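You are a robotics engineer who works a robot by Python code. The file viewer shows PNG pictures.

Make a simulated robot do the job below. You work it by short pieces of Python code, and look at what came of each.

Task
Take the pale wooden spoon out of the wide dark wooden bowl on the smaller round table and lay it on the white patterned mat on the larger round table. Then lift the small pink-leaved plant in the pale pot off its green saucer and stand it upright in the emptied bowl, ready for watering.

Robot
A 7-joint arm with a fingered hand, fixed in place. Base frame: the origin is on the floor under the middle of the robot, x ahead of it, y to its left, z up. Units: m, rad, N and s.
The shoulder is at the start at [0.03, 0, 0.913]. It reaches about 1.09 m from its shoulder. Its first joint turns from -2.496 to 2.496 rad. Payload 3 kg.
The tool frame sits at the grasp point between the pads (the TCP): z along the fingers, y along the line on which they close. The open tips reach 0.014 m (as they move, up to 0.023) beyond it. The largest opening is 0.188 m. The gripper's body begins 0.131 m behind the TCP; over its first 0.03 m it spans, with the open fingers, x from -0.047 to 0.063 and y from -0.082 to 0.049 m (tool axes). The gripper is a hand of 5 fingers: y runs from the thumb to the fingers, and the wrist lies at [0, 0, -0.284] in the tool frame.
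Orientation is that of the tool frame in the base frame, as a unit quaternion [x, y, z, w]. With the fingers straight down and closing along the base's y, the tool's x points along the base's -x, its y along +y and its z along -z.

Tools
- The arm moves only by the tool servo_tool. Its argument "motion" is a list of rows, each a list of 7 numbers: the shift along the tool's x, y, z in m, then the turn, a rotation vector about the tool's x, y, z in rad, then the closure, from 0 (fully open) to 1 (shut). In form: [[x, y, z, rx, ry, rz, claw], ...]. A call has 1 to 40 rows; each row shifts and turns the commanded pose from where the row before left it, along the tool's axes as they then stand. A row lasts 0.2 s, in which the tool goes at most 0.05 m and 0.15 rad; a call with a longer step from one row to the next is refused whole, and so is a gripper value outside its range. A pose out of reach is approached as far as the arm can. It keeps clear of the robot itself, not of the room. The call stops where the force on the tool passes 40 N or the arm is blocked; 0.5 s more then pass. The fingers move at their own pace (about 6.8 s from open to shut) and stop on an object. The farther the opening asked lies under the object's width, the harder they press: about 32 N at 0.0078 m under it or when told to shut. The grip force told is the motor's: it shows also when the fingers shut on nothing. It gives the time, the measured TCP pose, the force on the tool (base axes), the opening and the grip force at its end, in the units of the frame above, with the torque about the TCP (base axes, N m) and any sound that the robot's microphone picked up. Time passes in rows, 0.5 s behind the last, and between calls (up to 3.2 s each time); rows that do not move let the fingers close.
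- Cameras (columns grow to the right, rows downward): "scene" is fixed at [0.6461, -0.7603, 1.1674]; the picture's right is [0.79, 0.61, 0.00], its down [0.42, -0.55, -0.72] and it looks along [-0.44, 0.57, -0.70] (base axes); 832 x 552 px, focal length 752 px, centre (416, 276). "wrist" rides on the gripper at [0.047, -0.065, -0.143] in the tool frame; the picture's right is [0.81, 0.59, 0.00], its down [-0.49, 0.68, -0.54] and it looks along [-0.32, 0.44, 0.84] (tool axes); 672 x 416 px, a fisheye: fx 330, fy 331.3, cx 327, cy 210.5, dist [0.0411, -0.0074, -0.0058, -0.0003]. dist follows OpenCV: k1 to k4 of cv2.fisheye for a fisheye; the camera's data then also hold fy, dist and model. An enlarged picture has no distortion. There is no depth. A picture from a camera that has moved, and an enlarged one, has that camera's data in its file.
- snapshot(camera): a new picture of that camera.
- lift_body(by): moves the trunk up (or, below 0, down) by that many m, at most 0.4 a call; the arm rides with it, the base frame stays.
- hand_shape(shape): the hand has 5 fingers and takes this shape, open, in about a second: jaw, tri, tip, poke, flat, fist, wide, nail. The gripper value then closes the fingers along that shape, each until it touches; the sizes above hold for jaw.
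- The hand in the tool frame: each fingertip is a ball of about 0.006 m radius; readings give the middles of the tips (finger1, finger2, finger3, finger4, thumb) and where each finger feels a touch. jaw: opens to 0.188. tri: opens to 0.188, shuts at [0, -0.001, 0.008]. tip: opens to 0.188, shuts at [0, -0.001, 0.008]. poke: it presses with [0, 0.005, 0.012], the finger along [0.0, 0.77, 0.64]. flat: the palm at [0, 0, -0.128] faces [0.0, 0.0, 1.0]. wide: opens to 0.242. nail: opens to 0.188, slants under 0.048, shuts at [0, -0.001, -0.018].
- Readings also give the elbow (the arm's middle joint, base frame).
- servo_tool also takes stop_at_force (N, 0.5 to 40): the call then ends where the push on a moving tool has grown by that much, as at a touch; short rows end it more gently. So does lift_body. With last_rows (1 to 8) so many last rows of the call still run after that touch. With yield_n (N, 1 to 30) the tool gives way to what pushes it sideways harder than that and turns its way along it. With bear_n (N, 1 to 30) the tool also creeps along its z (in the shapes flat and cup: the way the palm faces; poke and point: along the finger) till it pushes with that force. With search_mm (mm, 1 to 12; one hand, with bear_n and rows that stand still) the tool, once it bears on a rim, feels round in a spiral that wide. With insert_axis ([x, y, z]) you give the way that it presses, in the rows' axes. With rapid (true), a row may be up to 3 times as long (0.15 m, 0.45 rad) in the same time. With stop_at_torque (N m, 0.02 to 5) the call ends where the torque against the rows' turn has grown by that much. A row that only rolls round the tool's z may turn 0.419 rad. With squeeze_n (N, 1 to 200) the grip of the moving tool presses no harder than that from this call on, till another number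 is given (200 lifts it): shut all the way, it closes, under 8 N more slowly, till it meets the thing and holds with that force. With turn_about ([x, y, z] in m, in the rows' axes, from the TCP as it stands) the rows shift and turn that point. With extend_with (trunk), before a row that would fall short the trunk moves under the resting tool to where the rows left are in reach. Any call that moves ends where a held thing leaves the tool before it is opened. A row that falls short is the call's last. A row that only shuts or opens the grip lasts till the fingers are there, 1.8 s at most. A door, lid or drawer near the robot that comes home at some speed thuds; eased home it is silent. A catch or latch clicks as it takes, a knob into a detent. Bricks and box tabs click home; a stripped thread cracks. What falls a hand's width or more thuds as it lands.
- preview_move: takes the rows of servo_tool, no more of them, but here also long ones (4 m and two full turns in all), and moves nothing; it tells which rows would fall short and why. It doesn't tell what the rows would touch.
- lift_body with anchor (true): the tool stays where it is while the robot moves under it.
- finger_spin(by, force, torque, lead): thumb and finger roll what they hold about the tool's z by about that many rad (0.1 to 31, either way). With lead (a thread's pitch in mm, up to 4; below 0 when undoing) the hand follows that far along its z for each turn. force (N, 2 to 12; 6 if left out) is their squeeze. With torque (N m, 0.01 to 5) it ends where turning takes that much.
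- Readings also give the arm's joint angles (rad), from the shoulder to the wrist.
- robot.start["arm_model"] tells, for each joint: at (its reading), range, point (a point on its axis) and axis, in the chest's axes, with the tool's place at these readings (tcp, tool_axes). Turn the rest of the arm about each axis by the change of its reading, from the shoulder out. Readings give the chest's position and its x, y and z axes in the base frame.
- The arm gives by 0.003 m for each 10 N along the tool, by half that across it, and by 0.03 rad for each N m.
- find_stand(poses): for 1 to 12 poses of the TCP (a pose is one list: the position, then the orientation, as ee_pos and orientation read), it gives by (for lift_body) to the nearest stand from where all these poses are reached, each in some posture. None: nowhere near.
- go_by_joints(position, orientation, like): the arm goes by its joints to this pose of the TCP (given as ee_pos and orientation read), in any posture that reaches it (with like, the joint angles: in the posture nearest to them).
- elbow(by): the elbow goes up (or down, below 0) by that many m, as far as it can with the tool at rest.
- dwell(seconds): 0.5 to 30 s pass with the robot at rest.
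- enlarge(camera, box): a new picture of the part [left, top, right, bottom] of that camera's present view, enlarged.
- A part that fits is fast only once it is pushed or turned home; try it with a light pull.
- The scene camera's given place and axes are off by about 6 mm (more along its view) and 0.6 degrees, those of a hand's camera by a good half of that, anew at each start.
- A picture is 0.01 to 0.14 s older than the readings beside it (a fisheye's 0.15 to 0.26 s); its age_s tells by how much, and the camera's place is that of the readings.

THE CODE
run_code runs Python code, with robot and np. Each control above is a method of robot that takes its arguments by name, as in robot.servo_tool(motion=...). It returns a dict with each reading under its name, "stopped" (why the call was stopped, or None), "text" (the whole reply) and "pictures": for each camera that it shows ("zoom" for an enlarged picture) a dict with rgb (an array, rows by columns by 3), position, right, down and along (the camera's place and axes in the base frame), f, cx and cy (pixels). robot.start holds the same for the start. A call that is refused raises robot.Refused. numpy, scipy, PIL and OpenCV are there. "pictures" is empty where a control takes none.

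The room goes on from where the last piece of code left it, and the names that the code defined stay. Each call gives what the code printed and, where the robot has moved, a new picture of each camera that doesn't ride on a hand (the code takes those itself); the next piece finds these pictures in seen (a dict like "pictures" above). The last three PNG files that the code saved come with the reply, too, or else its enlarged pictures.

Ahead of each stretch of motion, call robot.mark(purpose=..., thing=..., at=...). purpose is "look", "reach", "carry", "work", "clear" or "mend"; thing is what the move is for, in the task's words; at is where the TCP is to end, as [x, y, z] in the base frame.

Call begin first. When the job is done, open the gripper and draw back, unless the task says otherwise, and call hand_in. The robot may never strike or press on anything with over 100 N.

Request:
begin()

```text
The code runs in /workdir/runs/start0.
time: 0.0
ee_pos: [0.2853, -0.4761, 0.5969]
orientation: [0.0, 1.0, 0.0, 0.001]
wrist_force: [-0.3, 0.7, -0.2]
torque: [-0.01, 0.0, 0.02]
finger_gap: 0.1879
finger_force: 0.0
shape: jaw
fingertips: [[0.0946, -0.0306, 0.0085], [0.0591, 0.0803, 0.0088], [-0.0585, 0.081, 0.0083], [-0.0952, -0.0311, 0.0085], [0.0005, -0.0998, 0.0086]]
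joint angles: [1.494, 0.457, -0.323, 0.229, 0.164, 0.274, -2.541]
elbow: [0.2115, -0.3658, 1.0702]
trunk travel left (down, up): [-0.022, 0.468]
chest position: [0.0007, 0.0003, 0.9991]
chest axes: [[1.0, 0.0, 0.0], [0.0, 1.0, 0.0], [0.0, 0.0, 1.0]]
at 0 s; pictures: scene
```

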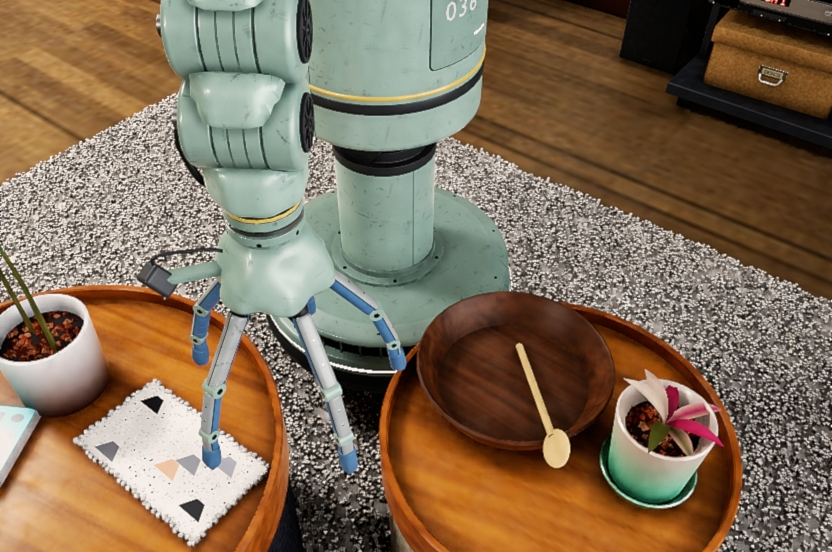

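```python
from PIL import Image
print(robot.start.keys())
for k,v in robot.start.items():
    if k not in('pictures',): print(k, v)
p=robot.start['pictures']['scene']
print({k:v for k,v in p.items() if k!='rgb'})
w=robot.snapshot(camera='wrist')['pictures']['wrist']
print({k:v for k,v in w.items() if k!='rgb'})
Image.fromarray(w['rgb']).resize((1344,832)).save('w0.png')
z=robot.enlarge(camera='scene',box=[400,270,640,490])['pictures']['zoom']
print({k:v for k,v in z.items() if k!='rgb'}, z['rgb'].shape)
Image.fromarray(z['rgb']).save('z0.png')
z1=robot.enlarge(camera='scene',box=[570,350,760,530])['pictures']['zoom']
Image.fromarray(z1['rgb']).save('z1.png')
s0=p; w0=w; z0=z
```

```text
dict_keys(['stopped', 'text', 'time', 'ee_pos', 'orientation', 'wrist_force', 'torque', 'finger_gap', 'finger_force', 'shape', 'fingertips', 'joint angles', 'elbow', 'trunk travel left (down, up)', 'chest position', 'chest axes', 'pictures', 'arm_model'])
stopped None
text time: 0.0
ee_pos: [0.2853, -0.4761, 0.5969]
orientation: [0.0, 1.0, 0.0, 0.001]
wrist_force: [-0.3, 0.7, -0.2]
torque: [-0.01, 0.0, 0.02]
finger_gap: 0.1879
finger_force: 0.0
shape: jaw
fingertips: [[0.0946, -0.0306, 0.0085], [0.0591, 0.0803, 0.0088], [-0.0585, 0.081, 0.0083], [-0.0952, -0.0311, 0.0085], [0.0005, -0.0998, 0.0086]]
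joint angles: [1.494, 0.457, -0.323, 0.229, 0.164, 0.274, -2.541]
elbow: [0.2115, -0.3658, 1.0702]
trunk travel left (down, up): [-0.022, 0.468]
chest position: [0.0007, 0.0003, 0.9991]
chest axes: [[1.0, 0.0, 0.0], [0.0, 1.0, 0.0], [0.0, 0.0, 1.0]]
time 0.0
ee_pos [0.2853, -0.4761, 0.5969]
orientation [0.0, 1.0, 0.0, 0.001]
wrist_force [-0.3, 0.7, -0.2]
torque [-0.01, 0.0, 0.02]
finger_gap 0.1879
finger_force 0.0
shape jaw
fingertips [[0.0946, -0.0306, 0.0085], [0.0591, 0.0803, 0.0088], [-0.0585, 0.081, 0.0083], [-0.0952, -0.0311, 0.0085], [0.0005, -0.0998, 0.0086]]
joint angles [1.494, 0.457, -0.323, 0.229, 0.164, 0.274, -2.541]
elbow [0.2115, -0.3658, 1.0702]
trunk travel left (down, up) [-0.022, 0.468]
chest position [0.0007, 0.0003, 0.9991]
chest axes [[1.0, 0.0, 0.0], [0.0, 1.0, 0.0], [0.0, 0.0, 1.0]]
arm_model {'at': [1.49418, 0.45693, -0.32236, 0.22934, 0.16441, 0.27314, -2.54137], 'range': [[-2.46091, 2.46091], [-0.41888, 0.64577], [-0.62832, 0.62832], [-0.29671, 0.64577], [-2.86234, 2.86234], [-0.68068, 0.68068], [-3.00197, 3.00197]], 'point': [[0.03, 0.0, -0.085], [0.0357, -0.0745, 0.0914], [0.0637, -0.1884, 0.1149], [0.2105, -0.3664, 0.0724], [0.2355, -0.403, 0.0311], [0.2859, -0.4766, -0.1174], [0.2859, -0.4767, -0.1774]], 'axis': [[0.0, 0.0, -1.0], [2.9912, 0.2299, 0.0], [0.0304, -0.3961, -1.9602], [3.0071, 2.5941, -0.4775], [0.4128, -0.604, -0.6817], [2.4774, 1.6919, 0.0011], [0.001, -0.0007, -1.0]], 'slides': [False, False, False, False, False, False, False], 'tcp': [0.2862, -0.4768, -0.4013], 'tool_axes': [[-1.0, 0.001, -0.001], [0.001, 1.0, -0.0007], [0.001, -0.0007, -1.0]]}
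{'position': array([ 0.6461, -0.7603,  1.1674]), 'right': array([0.7938, 0.6082, 0.    ]), 'down': array([ 0.4236, -0.5527, -0.7177]), 'along': array([-0.4365,  0.5697, -0.6964]), 'f': 752.3, 'cx': 416.0, 'cy': 276.0, 'age_s': 0.019}
{'position': array([ 0.2396, -0.5414,  0.7405]), 'right': array([-0.8089,  0.5879, -0.0021]), 'down': array([0.4918, 0.6786, 0.5455]), 'along': array([ 0.3221,  0.4402, -0.8382]), 'f': 330.0, 'cx': 327.0, 'cy': 210.5, 'fy': 331.3, 'dist': array([ 0.0411, -0.0074, -0.0058, -0.0003]), 'model': 'fisheye', 'age_s': 0.21}
{'position': array([ 0.6461, -0.7603,  1.1674]), 'right': array([0.7938, 0.6082, 0.    ]), 'down': array([ 0.4236, -0.5527, -0.7177]), 'along': array([-0.4365,  0.5697, -0.6964]), 'f': 1887.6, 'cx': 155.1, 'cy': 15.1, 'age_s': 0.019} (552, 832, 3)
at 0 s; pictures: w0.png, z0.png, z1.png
```

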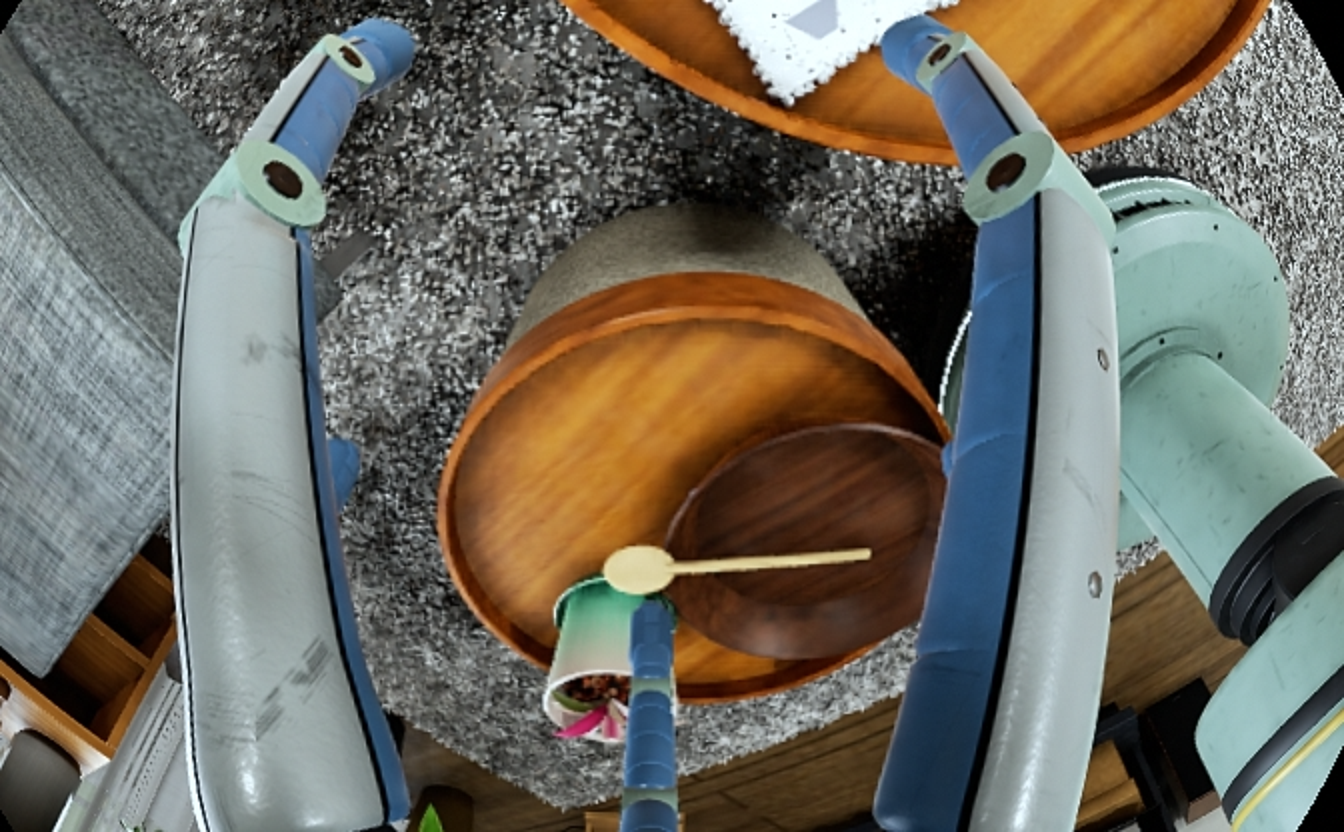

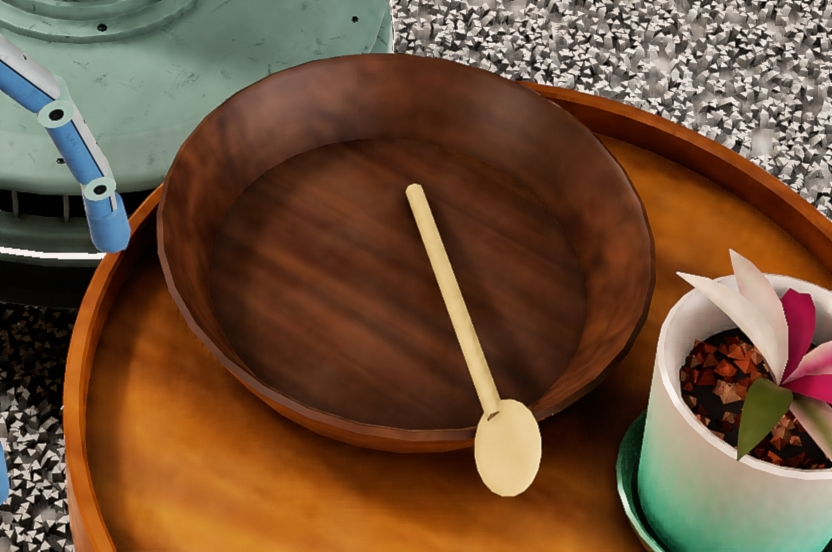

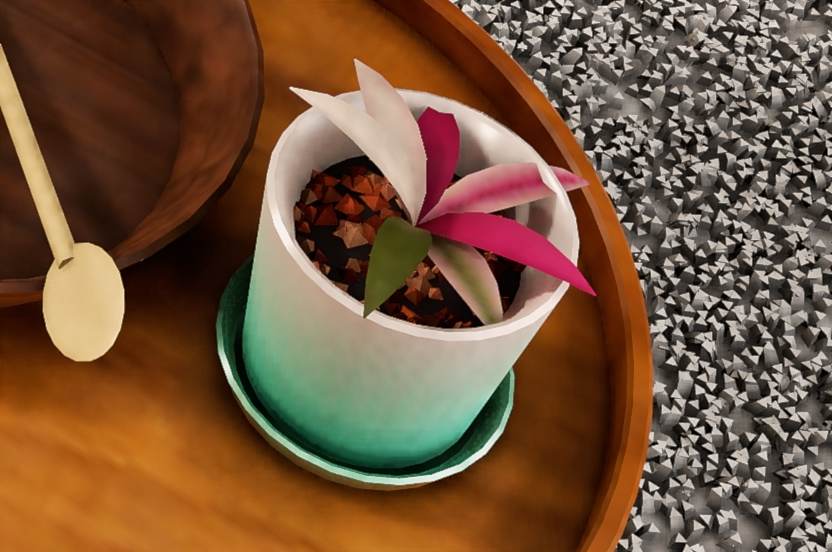

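```python
import cv2
from scipy.spatial.transform import Rotation as R
from scipy.optimize import least_squares
np.set_printoptions(precision=4,suppress=True)
def info(p): return {k:v for k,v in p.items() if k!='rgb'}
def ray(p,u,v):
    if p.get('model')=='fisheye':
        K=np.array([[p['f'],0,p['cx']],[0,p['fy'],p['cy']],[0,0,1.]])
        x,y=cv2.fisheye.undistortPoints(np.array([[[u,v]]],float),K,np.array(p['dist'],float))[0,0]
    else:
        x=(u-p['cx'])/p['f']; y=(v-p['cy'])/p.get('fy',p['f'])
    d=np.array(p['right'])*x+np.array(p['down'])*y+np.array(p['along'])
    return np.array(p['position']),d/np.linalg.norm(d)
def proj(p,P):
    P=np.atleast_2d(P)-p['position']
    c=np.stack([P@p['right'],P@p['down'],P@p['along']],1)
    if p.get('model')=='fisheye':
        r=np.hypot(c[:,0],c[:,1]); th=np.arctan2(r,c[:,2]); k=p['dist']
        td=th*(1+k[0]*th**2+k[1]*th**4+k[2]*th**6+k[3]*th**8)
        return np.stack([p['cx']+p['f']*td*c[:,0]/r,p['cy']+p['fy']*td*c[:,1]/r],1)
    return np.stack([p['cx']+p['f']*c[:,0]/c[:,2],p['cy']+p.get('fy',p['f'])*c[:,1]/c[:,2]],1)
def atz(p,u,v,z):
    o,d=ray(p,u,v); return o+d*(z-o[2])/d[2]
def tri(*obs):
    A=np.zeros((3,3));b=np.zeros(3);rs=[]
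    for p,u,v in obs:
        o,d=ray(p,u,v);M=np.eye(3)-np.outer(d,d);A+=M;b+=M@o;rs.append((o,M))
    X=np.linalg.solve(A,b)
    return X,[round(float(np.linalg.norm(M@(X-o))),4) for o,M in rs]
def zoom(cam,box,name):
    z=robot.enlarge(camera=cam,box=box)['pictures']['zoom']; Image.fromarray(z['rgb']).save(name); return z
wz0=zoom('wrist',[290,200,480,340],'a.png');print(info(wz0))
wz1=zoom('wrist',[255,265,365,385],'b.png');print(info(wz1))
zm=zoom('scene',[50,360,310,552],'c.png')
```

```text
{'position': array([ 0.2396, -0.5414,  0.7405]), 'right': array([-0.8089,  0.5879, -0.0021]), 'down': array([0.4918, 0.6786, 0.5455]), 'along': array([ 0.3221,  0.4402, -0.8382]), 'f': 1051.8, 'cx': 123.9, 'cy': 122.8, 'age_s': 0.21}
{'position': array([ 0.2396, -0.5414,  0.7405]), 'right': array([-0.8089,  0.5879, -0.0021]), 'down': array([0.4918, 0.6786, 0.5455]), 'along': array([ 0.3221,  0.4402, -0.8382]), 'f': 1608.7, 'cx': 428.9, 'cy': -266.8, 'age_s': 0.21}
at 0 s; pictures: a.png, b.png, c.png
```

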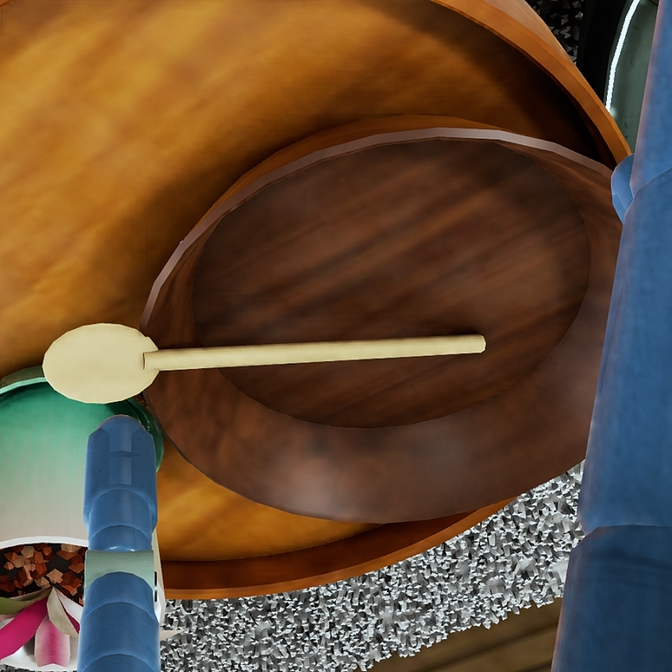

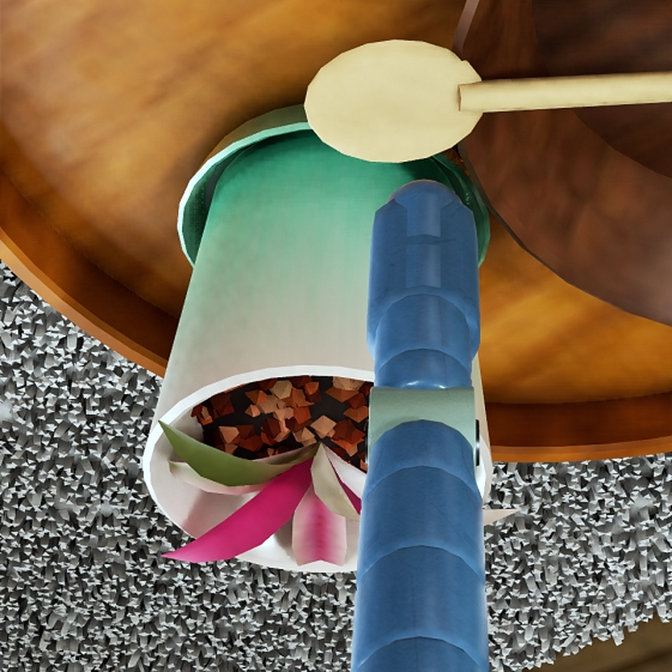

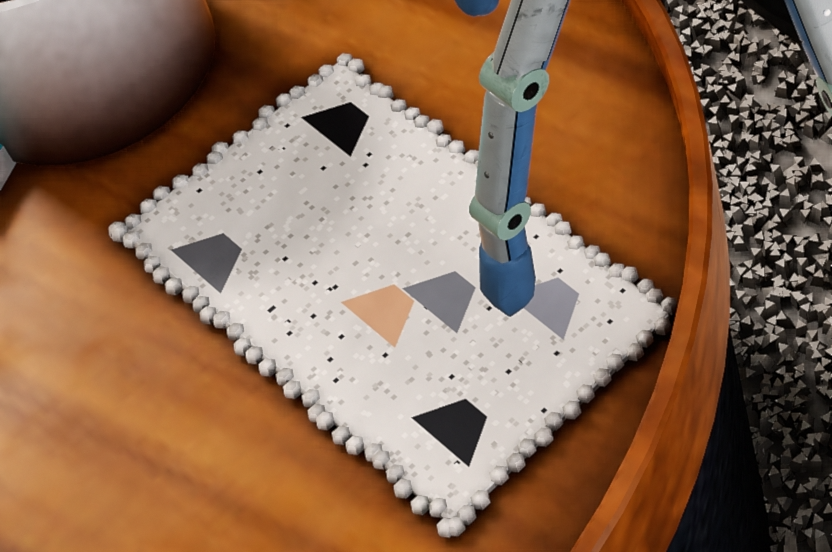

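```python
print('handle end',tri((z0,414,187),(wz0,484,344)))
print('neck',tri((z0,494,414),(wz0,144,361)))
print('head tip',tri((z0,518,495),(wz0,43,366)))
print('head c',tri((z0,508,447),(wz0,101,363)))
print('magenta tip',tri((z1,596,295),(wz1,161,557)))
print('green tip',tri((z1,364,318),(wz1,159,420)))
print('white tip',tri((z1,290,88),(wz1,516,511)))
def fitcirc(obs,x0):
    def res(q):
        out=[]
        for p,pts in obs:
            for u,v in pts:
                X=atz(p,u,v,q[2]); out.append(np.hypot(X[0]-q[0],X[1]-q[1])-q[3])
        return out
    r=least_squares(res,x0); return r.x,np.abs(r.fun).max()
print('bowl rim',fitcirc([(z0,[(158,230),(185,137),(262,80),(390,54),(520,83),(615,160),(655,265),(625,355),(560,410),(420,440),(300,415),(200,340)]),(wz0,[(141,325),(180,242),(270,172),(440,128),(560,144),(180,450),(260,501),(400,522),(520,496)])],[.35,-.2,.4,.13]))
print('bowl floor',fitcirc([(z0,[(212,260),(240,190),(300,153),(390,138),(500,168),(570,240),(585,300),(560,380),(235,340)]),(wz0,[(192,310),(225,385),(290,418),(370,428),(480,407),(560,340),(589,260),(560,180)])],[.35,-.2,.4,.1]))
print('pot rim',fitcirc([(z1,[(267,185),(290,125),(400,89),(480,112),(560,185),(579,245),(550,310),(460,340),(380,325),(300,268)]),(wz1,[(144,465),(165,412),(230,375),(300,364),(360,370),(491,480),(165,520),(300,571)])],[.5,-.15,.48,.05]))
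print('saucer rim',fitcirc([(z1,[(217,320),(232,385),(290,447),(390,479),(470,455),(514,390),(235,275)]),(wz1,[(179,220),(200,172),(250,137),(300,123),(490,220),(188,260)])],[.5,-.15,.38,.06]))
print('table rim',fitcirc([(s0,[(380,440),(388,385),(600,311),(670,345),(720,400),(742,470),(730,530),(395,525)]),(w0,[(219,255),(235,205),(280,165),(350,152),(410,168),(460,210),(240,312),(350,351),(400,342)])],[.45,-.2,.38,.22]))
T=np.array(robot.start['ee_pos']);Rm=R.from_quat(robot.start['orientation']).as_matrix()
tips=T+np.array(robot.start['fingertips'])@Rm.T
print(proj(s0,tips))
wz2=zoom('wrist',[280,0,640,100],'a.png');print(info(wz2))
```

```text
handle end (array([ 0.3253, -0.0914,  0.3236]), [0.001, 0.001])
neck (array([ 0.4542, -0.2323,  0.3732]), [0.0014, 0.0014])
head tip (array([ 0.4882, -0.2694,  0.384 ]), [0.0035, 0.0035])
head c (array([ 0.4699, -0.2464,  0.3764]), [0.0017, 0.0017])
magenta tip (array([ 0.6317, -0.1622,  0.4304]), [0.0025, 0.0025])
green tip (array([ 0.5687, -0.2323,  0.4415]), [0.0021, 0.0021])
white tip (array([ 0.4981, -0.1516,  0.4505]), [0.0089, 0.0089])
bowl rim (array([ 0.3514, -0.1503,  0.3618,  0.135 ]), np.float64(0.0033742399356774255))
bowl floor (array([ 0.352 , -0.1513,  0.3213,  0.1052]), np.float64(0.0033693063541566787))
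pot rim (array([ 0.5635, -0.1644,  0.4276,  0.0579]), np.float64(0.0034682423323868228))
saucer rim (array([ 0.5625, -0.1617,  0.3259,  0.0602]), np.float64(0.003271866139969999))
table rim (array([ 0.4474, -0.1961,  0.335 ,  0.2307]), np.float64(0.018898435919635054))
[[207.1738 359.2502]
 [310.3069 310.5896]
 [397.9386 362.4972]
 [351.4732 460.9237]
 [218.7482 457.4717]]
{'position': array([ 0.2396, -0.5414,  0.7405]), 'right': array([-0.8089,  0.5879, -0.0021]), 'down': array([0.4918, 0.6786, 0.5455]), 'along': array([ 0.3221,  0.4402, -0.8382]), 'f': 365.3, 'cx': 59.6, 'cy': 604.3, 'age_s': 0.21}
at 0 s; pictures: a.png
```

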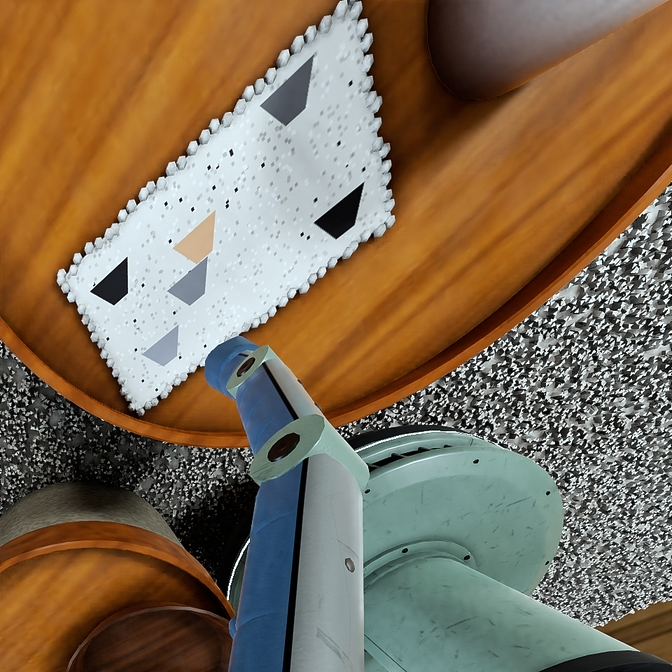

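```python
pairs=[((449,528),(63,277)),((117,231),(347,5)),((344,61),(389,220)),((669,305),(138,409)),((412,418),(128,255)),((470,466),(90,291)),((342,302),(215,210)),((396,349),(174,248)),((171,250),(314,53)),((222,294),(260,105)),((302,118),(364,181)),((352,156),(314,221)),((458,333),(167,291)),((564,340),(142,355))]
for a,b in pairs: print(tri((zm,*a),(wz2,*b)))
za=zoom('scene',[170,280,430,490],'a.png')
print(proj(za,tips))
print(proj(w0,tips)*2)
zb=zoom('scene',[0,220,300,552],'b.png')
```

```text
(array([ 0.2001, -0.5926,  0.3502]), [0.0042, 0.0042])
(array([-0.0194, -0.5917,  0.3504]), [0.0063, 0.0063])
(array([-0.0096, -0.4748,  0.3635]), [0.003, 0.003])
(array([ 0.2009, -0.4744,  0.3621]), [0.0012, 0.0012])
(array([ 0.1524, -0.5719,  0.3536]), [0.0031, 0.0031])
(array([ 0.1884, -0.5716,  0.3551]), [0.0034, 0.0034])
(array([ 0.0882, -0.5553,  0.3563]), [0.0035, 0.0035])
(array([ 0.1208, -0.5546,  0.3515]), [0.0033, 0.0033])
(array([ 0.0061, -0.5841,  0.3522]), [0.0037, 0.0037])
(array([ 0.042 , -0.5838,  0.3524]), [0.0035, 0.0035])
(array([-0.0032, -0.5057,  0.3574]), [0.003, 0.003])
(array([ 0.0338, -0.5062,  0.3608]), [0.0026, 0.0026])
(array([ 0.1386, -0.5349,  0.3568]), [0.0032, 0.0032])
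(array([ 0.176 , -0.5095,  0.3567]), [0.0032, 0.0032])
[[171.9783 208.3319]
 [443.0745  80.4223]
 [673.4237 216.867 ]
 [551.2846 475.5915]
 [202.4028 466.5175]]
[[921.2748  48.8983]
 [970.8126 450.6682]
 [659.7928 615.2609]
 [346.5487 452.8167]
 [401.8775  44.0535]]
at 0 s; pictures: a.png, b.png
```

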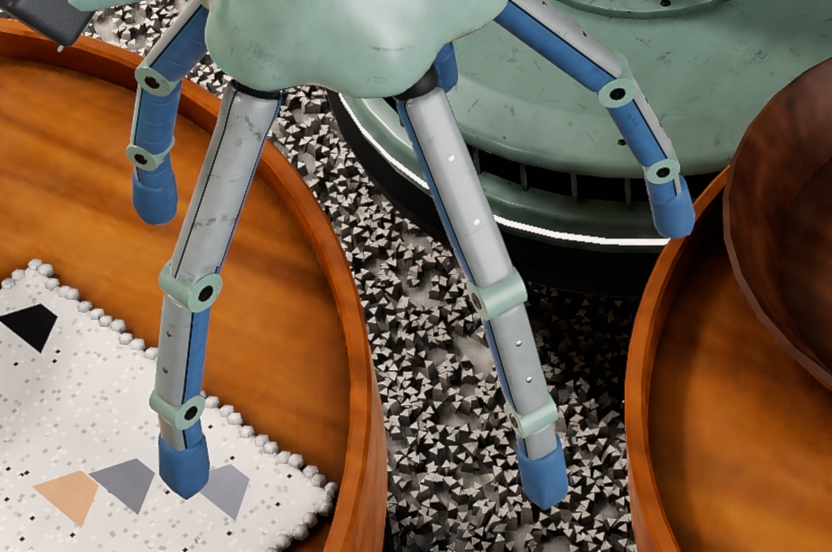

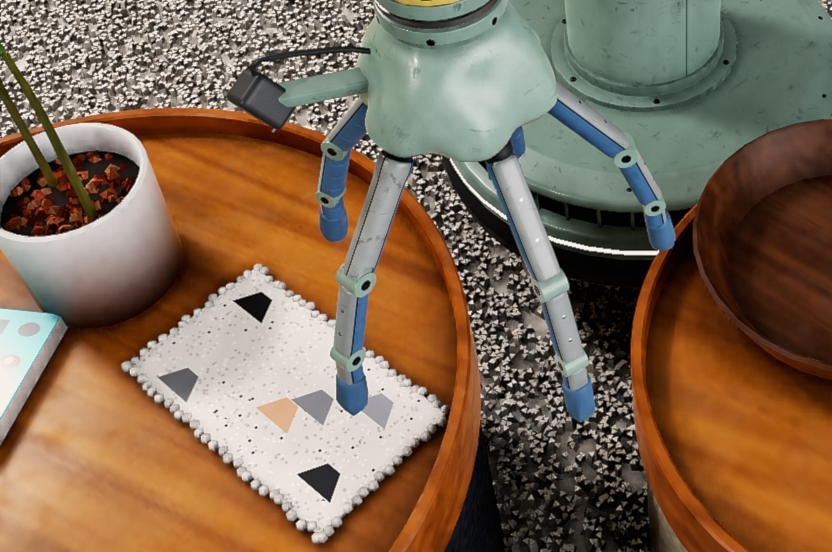

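```python
def adj(p,q):
    # q: shift (cam axes) + rotvec (cam axes)
    A=np.stack([p['right'],p['down'],p['along']],1)
    B=A@R.from_rotvec(q[3:6]).as_matrix()
    o=dict(p); o['position']=np.array(p['position'])+A@q[:3]; o['right'],o['down'],o['along']=B.T
    return o
isw=lambda p: np.linalg.norm(np.array(p['position'])-s0['position'])>1e-3
pts={'hend':[(z0,414,187),(wz0,484,344)],'neck':[(z0,494,414),(wz0,144,361)],'headc':[(z0,508,447),(wz0,101,363)],
 'mag':[(z1,596,295),(wz1,161,557)],'green':[(z1,364,318),(wz1,159,420)]}
for i,(a,b) in enumerate(pairs):
    if i!=1: pts['mat%d'%i]=[(zm,*a),(wz2,*b)]
circ={'bowl':([(z0,[(158,230),(185,137),(262,80),(390,54),(520,83),(615,160),(655,265),(625,355),(560,410),(420,440),(300,415),(200,340)]),(wz0,[(141,325),(180,242),(270,172),(440,128),(560,144),(180,450),(260,501),(400,522),(520,496)])],[.351,-.15,.362,.135]),
'floor':([(z0,[(212,260),(240,190),(300,153),(390,138),(500,168),(570,240),(585,300),(560,380),(235,340)]),(wz0,[(192,310),(225,385),(290,418),(370,428),(480,407),(560,340),(589,260),(560,180)])],[.35,-.15,.32,.105]),
'pot':([(z1,[(267,185),(290,125),(400,89),(480,112),(560,185),(579,245),(550,310),(460,340),(380,325),(300,268)]),(wz1,[(144,465),(165,412),(230,375),(300,364),(360,370),(491,480),(165,520),(300,571)])],[.563,-.164,.428,.058]),
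'saucer':([(z1,[(217,320),(232,385),(290,447),(390,479),(470,455),(514,390),(235,275)]),(wz1,[(179,220),(200,172),(250,137),(300,123),(490,220),(188,260)])],[.563,-.162,.326,.06])}
known=[(tips[0],(za,156,208),.003),(tips[2],(za,675,221),.003),(tips[3],(za,546,489),.003),(tips[4],(za,186,479),.003)]
def BA(verbose=True):
    global QS,QW,PT,CI
    pn=list(pts);cn=list(circ)
    x0=np.concatenate([np.zeros(12),[.355]]+[tri(*pts[k])[0] for k in pn]+[circ[k][1] for k in cn])
    def res(x):
        cache={}
        def C(p):
            if id(p) not in cache: cache[id(p)]=adj(p,x[6:12] if isw(p) else x[:6])
            return cache[id(p)]
        out=list(x[:6]/np.array([.004,.004,.007,.007,.007,.007]))+list(x[6:12]/np.array([.0022,.0022,.004,.004,.004,.004]))
        def e(X,p,u,v,s):
            o,d=ray(C(p),u,v); return list(np.cross(X-o,d)/s)
        for i,k in enumerate(pn):
            X=x[13+3*i:16+3*i]
            for ob in pts[k]: out+=e(X,*ob,.001)
            if k.startswith('mat') and int(k[3:])>3: out.append((X[2]-x[12])/.0005)
        b=13+3*len(pn)
        for i,k in enumerate(cn):
            q=x[b+4*i:b+4*i+4]
            for p,pp in circ[k][0]:
                for u,v in pp:
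                    X=atz(C(p),u,v,q[2]); out.append((np.hypot(X[0]-q[0],X[1]-q[1])-q[3])/.0015)
        for X,ob,s in known: out+=e(X,*ob,s)
        return np.array(out)
    r=least_squares(res,x0,loss='soft_l1',x_scale=.01); x=r.x
    QS,QW=x[:6],x[6:12]; b=13+3*len(pn)
    PT={k:x[13+3*i:16+3*i] for i,k in enumerate(pn)}; CI={k:x[b+4*i:b+4*i+4] for i,k in enumerate(cn)}
    print('rms',np.sqrt(np.mean(r.fun**2)),np.abs(r.fun).max(),'QS',QS,'QW',QW,'matz',x[12])
    if verbose:
        for k,v in {**PT,**CI}.items():
            if not(k.startswith('mat') and int(k[3:])>3): print(k,v)
BA()
A_=lambda p: adj(p,QW if isw(p) else QS)
for a,b in pairs[:4]: print(atz(A_(zm),*a,.358))
```

```text
rms 0.436094038780828 2.1848624950594857 QS [ 0.0001  0.      0.0153  0.0001 -0.001  -0.0072] QW [ 0.0006  0.001  -0.0013  0.0019 -0.0017  0.0008] matz 0.3571910297559996
hend [ 0.3244 -0.0955  0.3289]
neck [ 0.4517 -0.2347  0.3788]
headc [ 0.4672 -0.2487  0.3821]
mag [ 0.6253 -0.1671  0.4373]
green [ 0.5639 -0.2356  0.4475]
mat0 [ 0.2017 -0.5899  0.354 ]
mat2 [-0.0109 -0.472   0.3596]
mat3 [ 0.201  -0.4719  0.3616]
bowl [ 0.3498 -0.1534  0.3663  0.1331]
floor [ 0.3508 -0.1538  0.3258  0.1036]
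pot [ 0.5584 -0.1674  0.4323  0.0573]
saucer [ 0.5578 -0.1665  0.3335  0.0588]
[ 0.2034 -0.5913  0.358 ]
[-0.0149 -0.5904  0.358 ]
[-0.0123 -0.4715  0.358 ]
[ 0.1992 -0.4696  0.358 ]
at 0 s; pictures: none, as the robot has not moved
```

```python
from scipy.spatial.transform import Slerp
from scipy.interpolate import CubicSpline, PchipInterpolator
last=robot.start
def pose(r=None):
    r=r or last; return np.array(r['ee_pos']),R.from_quat(r['orientation'])
def unit(v): return np.array(v,float)/np.linalg.norm(v)
def frame(x,z=(0,0,-1)):
    x=unit(x); z=np.array(z,float); z=unit(z-x*(z@x)); return R.from_matrix(np.stack([x,np.cross(z,x),z],1))
def down(deg): return frame([np.cos(np.radians(deg)),np.sin(np.radians(deg)),0])
def torows(ps,rs,cl,start=None):
    p,r=start or pose(); rows=[]
    for P,Q,c in zip(ps,rs,cl):
        rows.append([float(a) for a in list(r.inv().apply(np.array(P)-p))+list((r.inv()*Q).as_rotvec())+[c]]); p,r=np.array(P),Q
    return rows
def bez(ctrl,n):
    from math import comb
    ctrl=np.array(ctrl,float);k=len(ctrl)-1;t=np.linspace(0,1,400)
    B=sum(comb(k,i)*((1-t)**(k-i)*t**i)[:,None]*ctrl[i] for i in range(k+1))
    s=np.r_[0,np.cumsum(np.linalg.norm(np.diff(B,axis=0),axis=1))]
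    u=np.arange(1,n+1)/n; e=u*u*(3-2*u)
    return np.stack([np.interp(e*s[-1],s,B[:,j]) for j in range(3)],1),e
def path(ctrl,Q,n,c0,c1=None,rot=(0,1),start=None):
    p,r=start or pose(); ps,e=bez([p]+list(ctrl),n)
    f=np.clip((e-rot[0])/(rot[1]-rot[0]),0,1)
    rs=Slerp([0,1],R.concatenate([r,Q]))(f)
    cl=np.full(n,c0) if c1 is None else np.linspace(c0,c1,n+1)[1:]
    return torows(ps,rs,cl,(p,r))
def go(rows,**k):
    global last
    last=robot.servo_tool(motion=rows,**k); print(last['text']); return last
Aa=PT['hend'];Nn=PT['neck']-[0,0,.002]
ax=unit(Aa-Nn); Rg=frame(ax); G=Aa-ax*0.125
print(G,Rg.as_matrix())
zg=Rg.as_matrix()[:,2]
Pm=np.array([.094,-.531,.37])
print(robot.preview_move(motion=torows([G-zg*.09,G,G+[0,0,.13],Pm+[0,0,.12],Pm,Pm+[0,0,.15],[.558,-.167,.53],[.558,-.167,.40],[.558,-.167,.49],[.35,-.153,.49],[.35,-.153,.40]],[Rg,Rg,Rg,down(155),down(155),down(155)]+[down(180)]*5,[0]*11))['text'])
```

```text
[ 0.4061 -0.1849  0.3597] [[-0.6541  0.738   0.1662]
 [ 0.7152  0.6748 -0.1817]
 [-0.2463 -0.     -0.9692]]
would fall short: row 5, 8 (row 5: joint 2 at its end (1 is at the shoulder); short by 0.036 m and 0.0 rad; another posture of the arm reaches the last pose; with extend_with the robot looks for a place from which the rows are in reach)
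fingertips at the last pose, as now bent (base frame): [[0.256, -0.185, 0.392], [0.292, -0.073, 0.392], [0.41, -0.073, 0.392], [0.446, -0.185, 0.392], [0.351, -0.254, 0.392]]
at 0 s; pictures: scene
```

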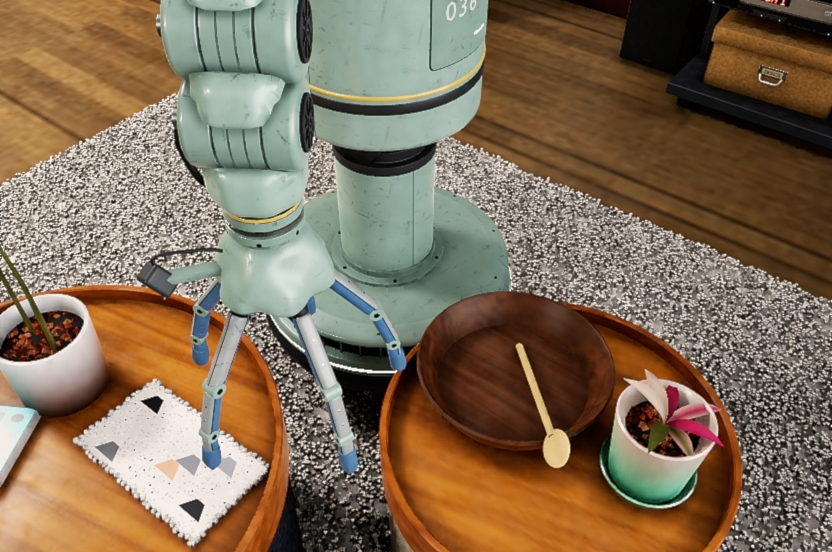

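```python
am=robot.start['arm_model'];q0=np.array(am['at']);rng=np.array(am['range']);CH=np.array(robot.start['chest position'])
def fk(q,ch=None,allp=False):
    ch=CH if ch is None else ch
    Rt=np.eye(3);t=np.zeros(3);js=[]
    for i in range(7):
        a=np.array(am['axis'][i]);p=np.array(am['point'][i])
        js.append(Rt@p+t+ch)
        Ri=R.from_rotvec(a*(q[i]-q0[i])).as_matrix()
        t=t+Rt@(p-Ri@p);Rt=Rt@Ri
    P=Rt@np.array(am['tcp'])+t+ch;M=Rt@np.array(am['tool_axes']).T
    return (P,M,js) if allp else (P,M)
def ik(P,Q,qs,ch=None):
    def res(q):
        p,M=fk(q,ch);return np.r_[p-P,.3*(R.from_matrix(M)*Q.inv()).as_rotvec(),1e-3*(q-qs)]
    r=least_squares(res,np.clip(qs,rng[:,0]+1e-3,rng[:,1]-1e-3),bounds=(rng[:,0],rng[:,1]));return r.x,np.linalg.norm(r.fun[:6])
for nm,P,Q in [('G',G,Rg),('mat',Pm,down(155)),('pot',np.array([.558,-.167,.40]),down(180)),('bowl',np.array([.35,-.153,.40]),down(180))]:
    print(nm,ik(P,Q,q0),ik(P,Q,q0,CH-[0,0,.022]))
    print(robot.find_stand(poses=[list(map(float,P))+list(map(float,Q.as_quat()))])['text'])
    print(robot.preview_move(motion=torows([P+[0,0,.1],P],[Q,Q],[0,0]))['text'].split('\n')[0])
```

```text
G (array([ 0.4129,  0.6458,  0.0569,  0.2595,  0.4405, -0.0193, -1.6987]), np.float64(0.028501543772381798)) (array([ 0.4093,  0.6458,  0.055 ,  0.2625,  0.4463, -0.028 , -1.6974]), np.float64(0.007033713381566784))
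by: 0.0
every row is in reach
mat (array([ 1.54  ,  0.6458, -0.0306,  0.1111, -0.0308,  0.2281, -2.5949]), np.float64(0.05740151088280311)) (array([ 1.543 ,  0.6458, -0.033 ,  0.0967, -0.0318,  0.2527, -2.5938]), np.float64(0.04072653356994818))
by: None
would fall short: row 2 (row 2: joint 2 at its end (1 is at the shoulder); short by 0.038 m and 0.0 rad; no clear posture reaches the last pose from here; it does with the tool turned by [-0.244, 0.105, 0.0] rad about the base axes; with extend_with the robot looks for a place from which the rows are in reach)
pot (array([ 0.4012,  0.6458, -0.0357,  0.0811, -0.0325,  0.2701, -1.8846]), np.float64(0.04466272048377389)) (array([ 0.4046,  0.6458, -0.0385,  0.0637, -0.0335,  0.2995, -1.8838]), np.float64(0.03013465053876512))
by: None
would fall short: row 2 (row 2: joint 2 at its end (1 is at the shoulder); short by 0.028 m and 0.0 rad; no clear posture reaches the last pose from here; it does with the tool turned by [0.0, -0.262, 0.0] rad about the base axes; with extend_with the robot looks for a place from which the rows are in reach)
bowl (array([ 0.4695,  0.6236,  0.0391,  0.2895,  0.2007,  0.0386, -2.3143]), np.float64(1.594252743046439e-05)) (array([ 0.4894,  0.6012,  0.036 ,  0.3199,  0.2754,  0.0203, -2.4052]), np.float64(1.913818714742773e-05))
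by: 0.0
every row is in reach
at 0 s; pictures: scene
```

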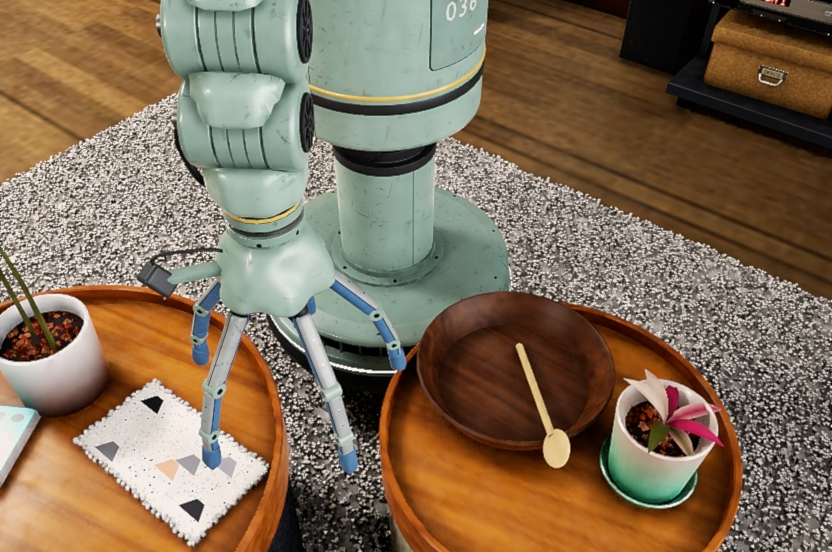

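```python
import re
CL=CH-[0,0,.022]
def lean(Q,azdeg,deg):
    a=np.radians(azdeg); return R.from_rotvec(np.radians(deg)*np.array([np.sin(a),-np.cos(a),0]))*Q
def az(P): return np.degrees(np.arctan2(P[1],P[0]-.03))
def pv(P,Q):
    t=robot.preview_move(motion=torows([P+[0,0,.1],P],[Q,Q],[0,0]))['text'].split('\n')[0]
    m=re.search(r'row 2: (.{0,22}).*short by ([\d.]+) m and ([\d.]+)',t); return m.groups() if m else t[:70]
def zmin(P,Q):
    lo,hi=.2,.55
    for _ in range(9):
        m=(lo+hi)/2
        if ik(np.array([P[0],P[1],m]),Q,np.array([-np.radians(az(P)),.6,0,.2,0,.1,-1.8]),CL)[1]<3e-4: hi=m
        else: lo=m
    return round(hi,3)
Pp=np.array([.558,-.167,.40])
for t in (8,12,15,18,22,26,30,35):
    Q=lean(down(180),az(Pp),t); Q2=lean(down(155),az(Pm),t)
    print(t,'pot',zmin(Pp,Q),pv(Pp,Q),'| mat',zmin(Pm,Q2),pv(Pm,Q2))
for roll in (-20,-10,0,10,20):
  for ex in (0,8):
    Q=Rg*R.from_rotvec([0,-np.radians(ex),0])*R.from_rotvec([np.radians(roll),0,0]); print(roll,ex,Q.as_matrix()[:,2],zmin(G,Q),pv(G,Q))
```

```text
8 pot 0.415 every row is in reach | mat 0.401 ('joint 2 at its end (1 ', '0.007', '0.0')
12 pot 0.404 every row is in reach | mat 0.393 every row is in reach
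15 pot 0.398 every row is in reach | mat 0.389 every row is in reach
18 pot 0.395 every row is in reach | mat 0.387 every row is in reach
22 pot 0.393 every row is in reach | mat 0.387 every row is in reach
26 pot 0.396 would fall short: row 1 (row 1: joint 3, 7 at its end (1 is at the sho | mat 0.391 every row is in reach
30 pot 0.4 would fall short: row 1, 2 (row 1: joint 3, 7 at its end (1 is at the  | mat 0.398 every row is in reach
35 pot 0.41 would fall short: row 1 (row 1: joint 3, 7 at its end (1 is at the sho | mat 0.408 ('joint 2 at its end (1 ', '0.008', '0.0')
-20 0 [ 0.4086  0.06   -0.9107] 0.387 would fall short: row 1, 2 (row 1: joint 3, 7 at its end (1 is at the 
-20 8 [ 0.4926 -0.0319 -0.8697] 0.406 would fall short: row 1, 2 (row 1: joint 3, 7 at its end (1 is at the 
-10 0 [ 0.2918 -0.0618 -0.9545] 0.372 would fall short: row 1, 2 (row 1: joint 3, 7 at its end (1 is at the 
-10 8 [ 0.3799 -0.1581 -0.9114] 0.391 every row is in reach
0 0 [ 0.1662 -0.1817 -0.9692] 0.367 every row is in reach
0 8 [ 0.2556 -0.2795 -0.9255] 0.383 every row is in reach
10 0 [ 0.0355 -0.2962 -0.9545] 0.374 every row is in reach
10 8 [ 0.1236 -0.3925 -0.9114] 0.385 every row is in reach
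20 0 [-0.0962 -0.4016 -0.9107] 0.389 ('joint 2 at its end (1 ', '0.007', '0.0')
20 8 [-0.0122 -0.4935 -0.8697] 0.398 ('joint 2 at its end (1 ', '0.011', '0.0')
at 0 s; pictures: scene
```

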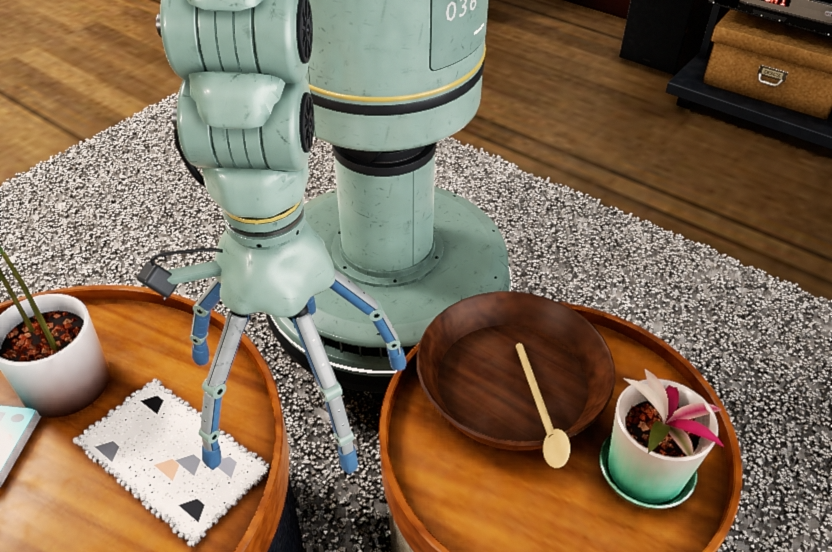

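```python
def ok(P,Q,hi=.5):
    t=robot.preview_move(motion=torows([np.array([P[0],P[1],hi]),P],[Q,Q],[0,0]))['text']
    return t.startswith('every')
def zmin2(P,Q,h=.5):
    lo,hi=.28,.46
    for _ in range(7):
        m=(lo+hi)/2
        if ok(np.array([P[0],P[1],m]),Q,h): hi=m
        else: lo=m
    return round(hi,3)
for t in (0,4,6,8,10,12,15,18,22):
    Q=lean(down(180),az(Pp),t); Q2=lean(down(160),-110,t)
    print(t,'pot',zmin2(Pp,Q),'| mat',zmin2(Pm,Q2),zmin2(Pm,lean(down(180),-90,t)), '| bowl',zmin2([.35,-.153],lean(down(175),az([.35,-.153]),t)))
for roll in (0,5,10,15):
    Q=Rg*R.from_rotvec([np.radians(roll),0,0]); print(roll,zmin2(G,Q,.46))
print(pv(np.array([.094,-.531,.375]),lean(down(155),az(Pm),8)),pv(np.array([.094,-.531,.372]),lean(down(155),az(Pm),8)))
```

```text
0 pot 0.423 | mat 0.405 0.404 | bowl 0.322
4 pot 0.404 | mat 0.388 0.387 | bowl 0.319
6 pot 0.395 | mat 0.383 0.38 | bowl 0.319
8 pot 0.388 | mat 0.377 0.374 | bowl 0.321
10 pot 0.383 | mat 0.374 0.37 | bowl 0.322
12 pot 0.377 | mat 0.37 0.367 | bowl 0.325
15 pot 0.371 | mat 0.367 0.362 | bowl 0.329
18 pot 0.367 | mat 0.364 0.36 | bowl 0.335
22 pot 0.366 | mat 0.364 0.359 | bowl 0.346
0 0.329
5 0.333
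10 0.339
15 0.352
every row is in reach ('joint 2 at its end (1 ', '0.005', '0.0')
at 0 s; pictures: scene
```

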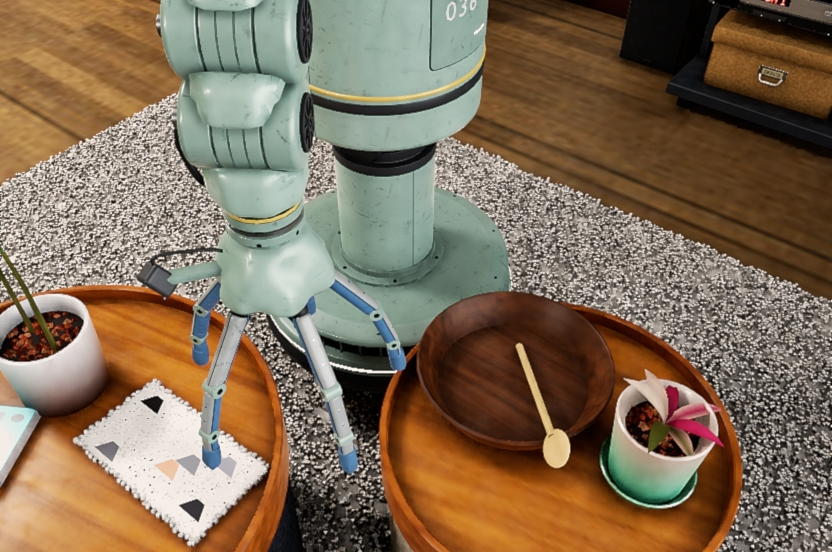

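```python
Qg=Rg*R.from_rotvec([np.radians(10),0,0]); zg=Qg.as_matrix()[:,2]
Tg=G-Qg.apply([0,-.001,.005])
robot.mark(purpose='reach',thing='pale wooden spoon',at=[float(a) for a in Tg])
last=robot.hand_shape(shape='tri');print(last['text'])
print(Tg+Qg.apply(np.array(last['fingertips'])))
pre=Tg-zg*.065
rows=path([[.37,-.28,.59],pre-zg*.08,pre],Qg,20,.76,rot=(0,.9))
print(np.abs(np.array(rows)).max(0))
print(robot.preview_move(motion=rows+torows([Tg],[Qg],[.76],(pre,Qg)))['text'])
```

```text
time: 0.9
ee_pos: [0.2853, -0.4761, 0.5969]
orientation: [0.0, 1.0, -0.001, 0.001]
wrist_force: [0.3, 0.2, -0.9]
torque: [-0.01, 0.03, 0.0]
finger_gap: 0.1879
finger_force: 0.0
shape: tri
fingertips: [[0.1341, -0.0429, -0.0135], [0.0591, 0.0803, 0.0088], [-0.0585, 0.081, 0.0083], [-0.1345, -0.0435, -0.0137], [0.0005, -0.0998, 0.0086]]
joint angles: [1.494, 0.457, -0.323, 0.229, 0.164, 0.272, -2.541]
elbow: [0.2115, -0.3658, 1.0702]
trunk travel left (down, up): [-0.022, 0.468]
chest position: [0.0007, 0.0003, 0.9991]
chest axes: [[1.0, 0.0, 0.0], [0.0, 1.0, 0.0], [0.0, 0.0, 1.0]]
[[ 0.2861 -0.11    0.3513]
 [ 0.429  -0.0923  0.3278]
 [ 0.5065 -0.1758  0.3571]
 [ 0.4613 -0.3024  0.4178]
 [ 0.3313 -0.2481  0.3727]]
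[0.0102 0.03   0.015  0.0221 0.0132 0.0702 0.76  ]
every row is in reach
fingertips at the last pose, as now bent (base frame): [[0.287, -0.111, 0.353], [0.43, -0.092, 0.329], [0.508, -0.177, 0.358], [0.462, -0.302, 0.418], [0.332, -0.249, 0.374]]
at 1 s; pictures: scene
```

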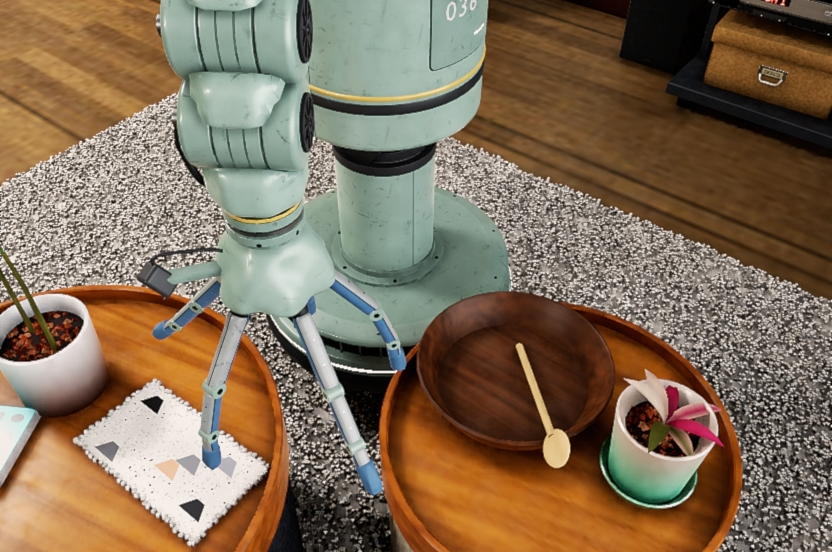

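```python
rows=path([[.37,-.28,.59],pre-zg*.08,pre],Qg,24,.76,rot=(0,.9))
go(rows)
w1=robot.snapshot(camera='wrist')['pictures']['wrist']; print(info(w1))
Image.fromarray(w1['rgb']).resize((1344,832),Image.LANCZOS).save('a.png')
print(pre,Qg.as_quat()); print(proj(A_(w1),[PT['hend'],PT['neck'],PT['headc'],G])*2)
```

```text
time: 6.0
ee_pos: [0.4056, -0.1651, 0.4267]
orientation: [0.41, 0.9, -0.128, 0.079]
wrist_force: [-0.1, -1.7, 0.5]
torque: [0.03, -0.01, 0.0]
finger_gap: 0.0456
finger_force: 0.0
shape: tri
fingertips: [[0.136, -0.0434, -0.0161], [0.0166, 0.0228, 0.0077], [-0.0166, 0.0228, 0.0061], [-0.1362, -0.0441, -0.0165], [0.0002, -0.029, 0.008]]
joint angles: [-0.089, 0.552, 0.216, 0.382, 0.948, -0.096, -2.004]
elbow: [0.3974, -0.0619, 0.9339]
joints allow a turn about the tool's z of: [6.283, -1.047]
trunk travel left (down, up): [-0.022, 0.468]
chest position: [0.0007, 0.0003, 0.9991]
chest axes: [[1.0, 0.0, 0.0], [0.0, 1.0, 0.0], [0.0, 0.0, 1.0]]
{'position': array([ 0.3205, -0.1298,  0.5627]), 'right': array([-0.0835,  0.9515, -0.296 ]), 'down': array([0.8139, 0.2365, 0.5307]), 'along': array([ 0.575 , -0.1967, -0.7942]), 'f': 330.0, 'cx': 327.0, 'cy': 210.5, 'fy': 331.3, 'dist': array([ 0.0411, -0.0074, -0.0058, -0.0003]), 'model': 'fisheye', 'age_s': 0.23}
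[ 0.4044 -0.1635  0.4263] [ 0.4085  0.9002 -0.129   0.0783]
[[964.4466  71.3454]
 [503.3526 377.9731]
 [469.9906 408.1802]
 [654.911  269.706 ]]
at 6 s; pictures: scene, a.png
```

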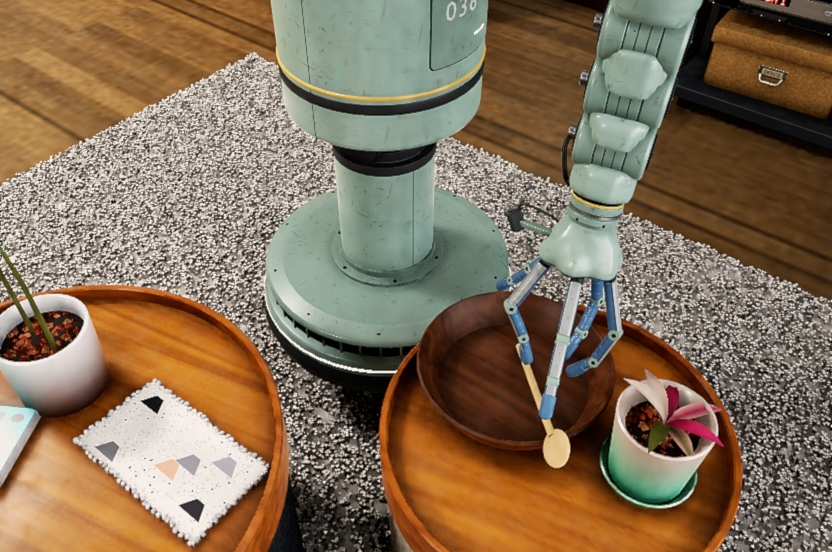

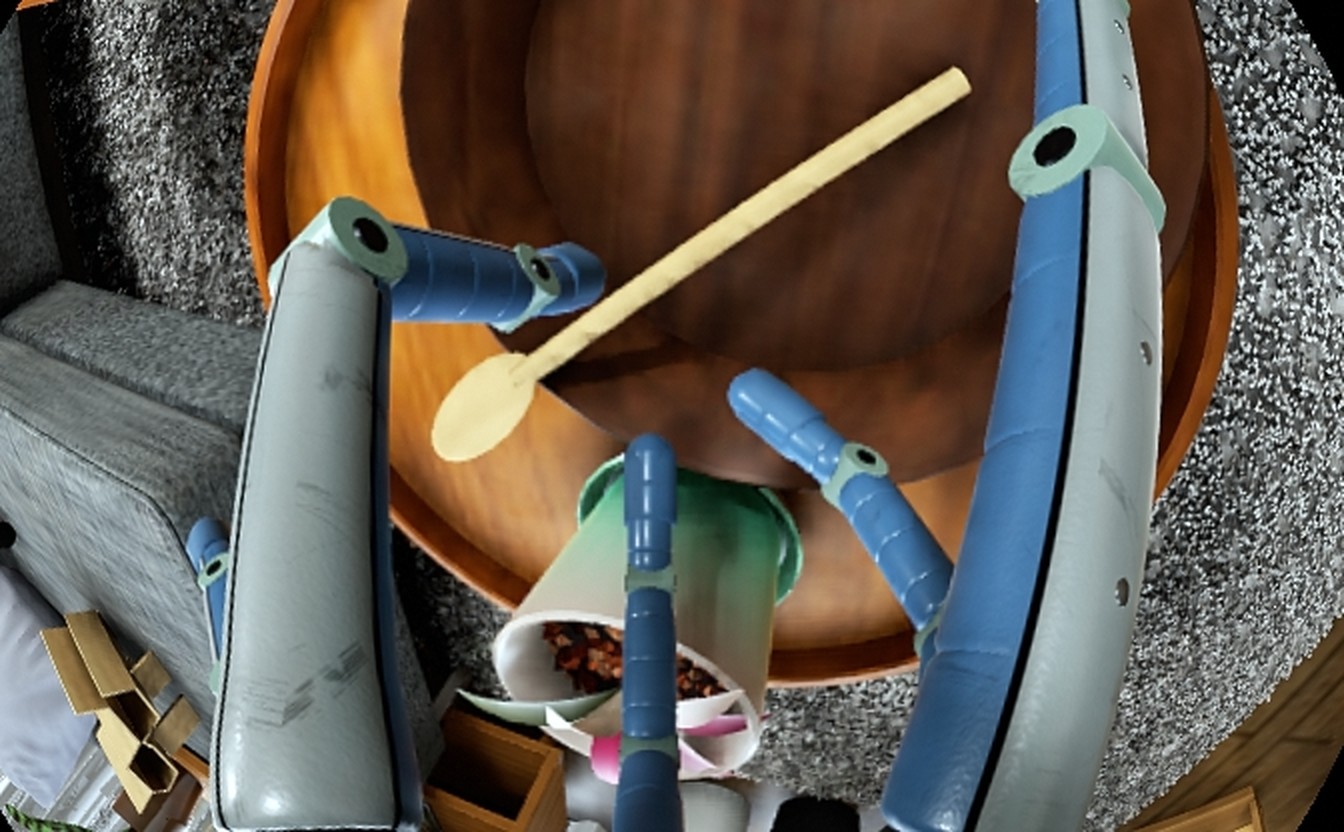

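```python
wa=zoom('wrist',[205,20,500,245],'a.png')
wb=zoom('wrist',[220,215,420,405],'b.png')
sc=zoom('scene',[0,240,300,552],'c.png')
```

```text
at 6 s; pictures: a.png, b.png, c.png
```

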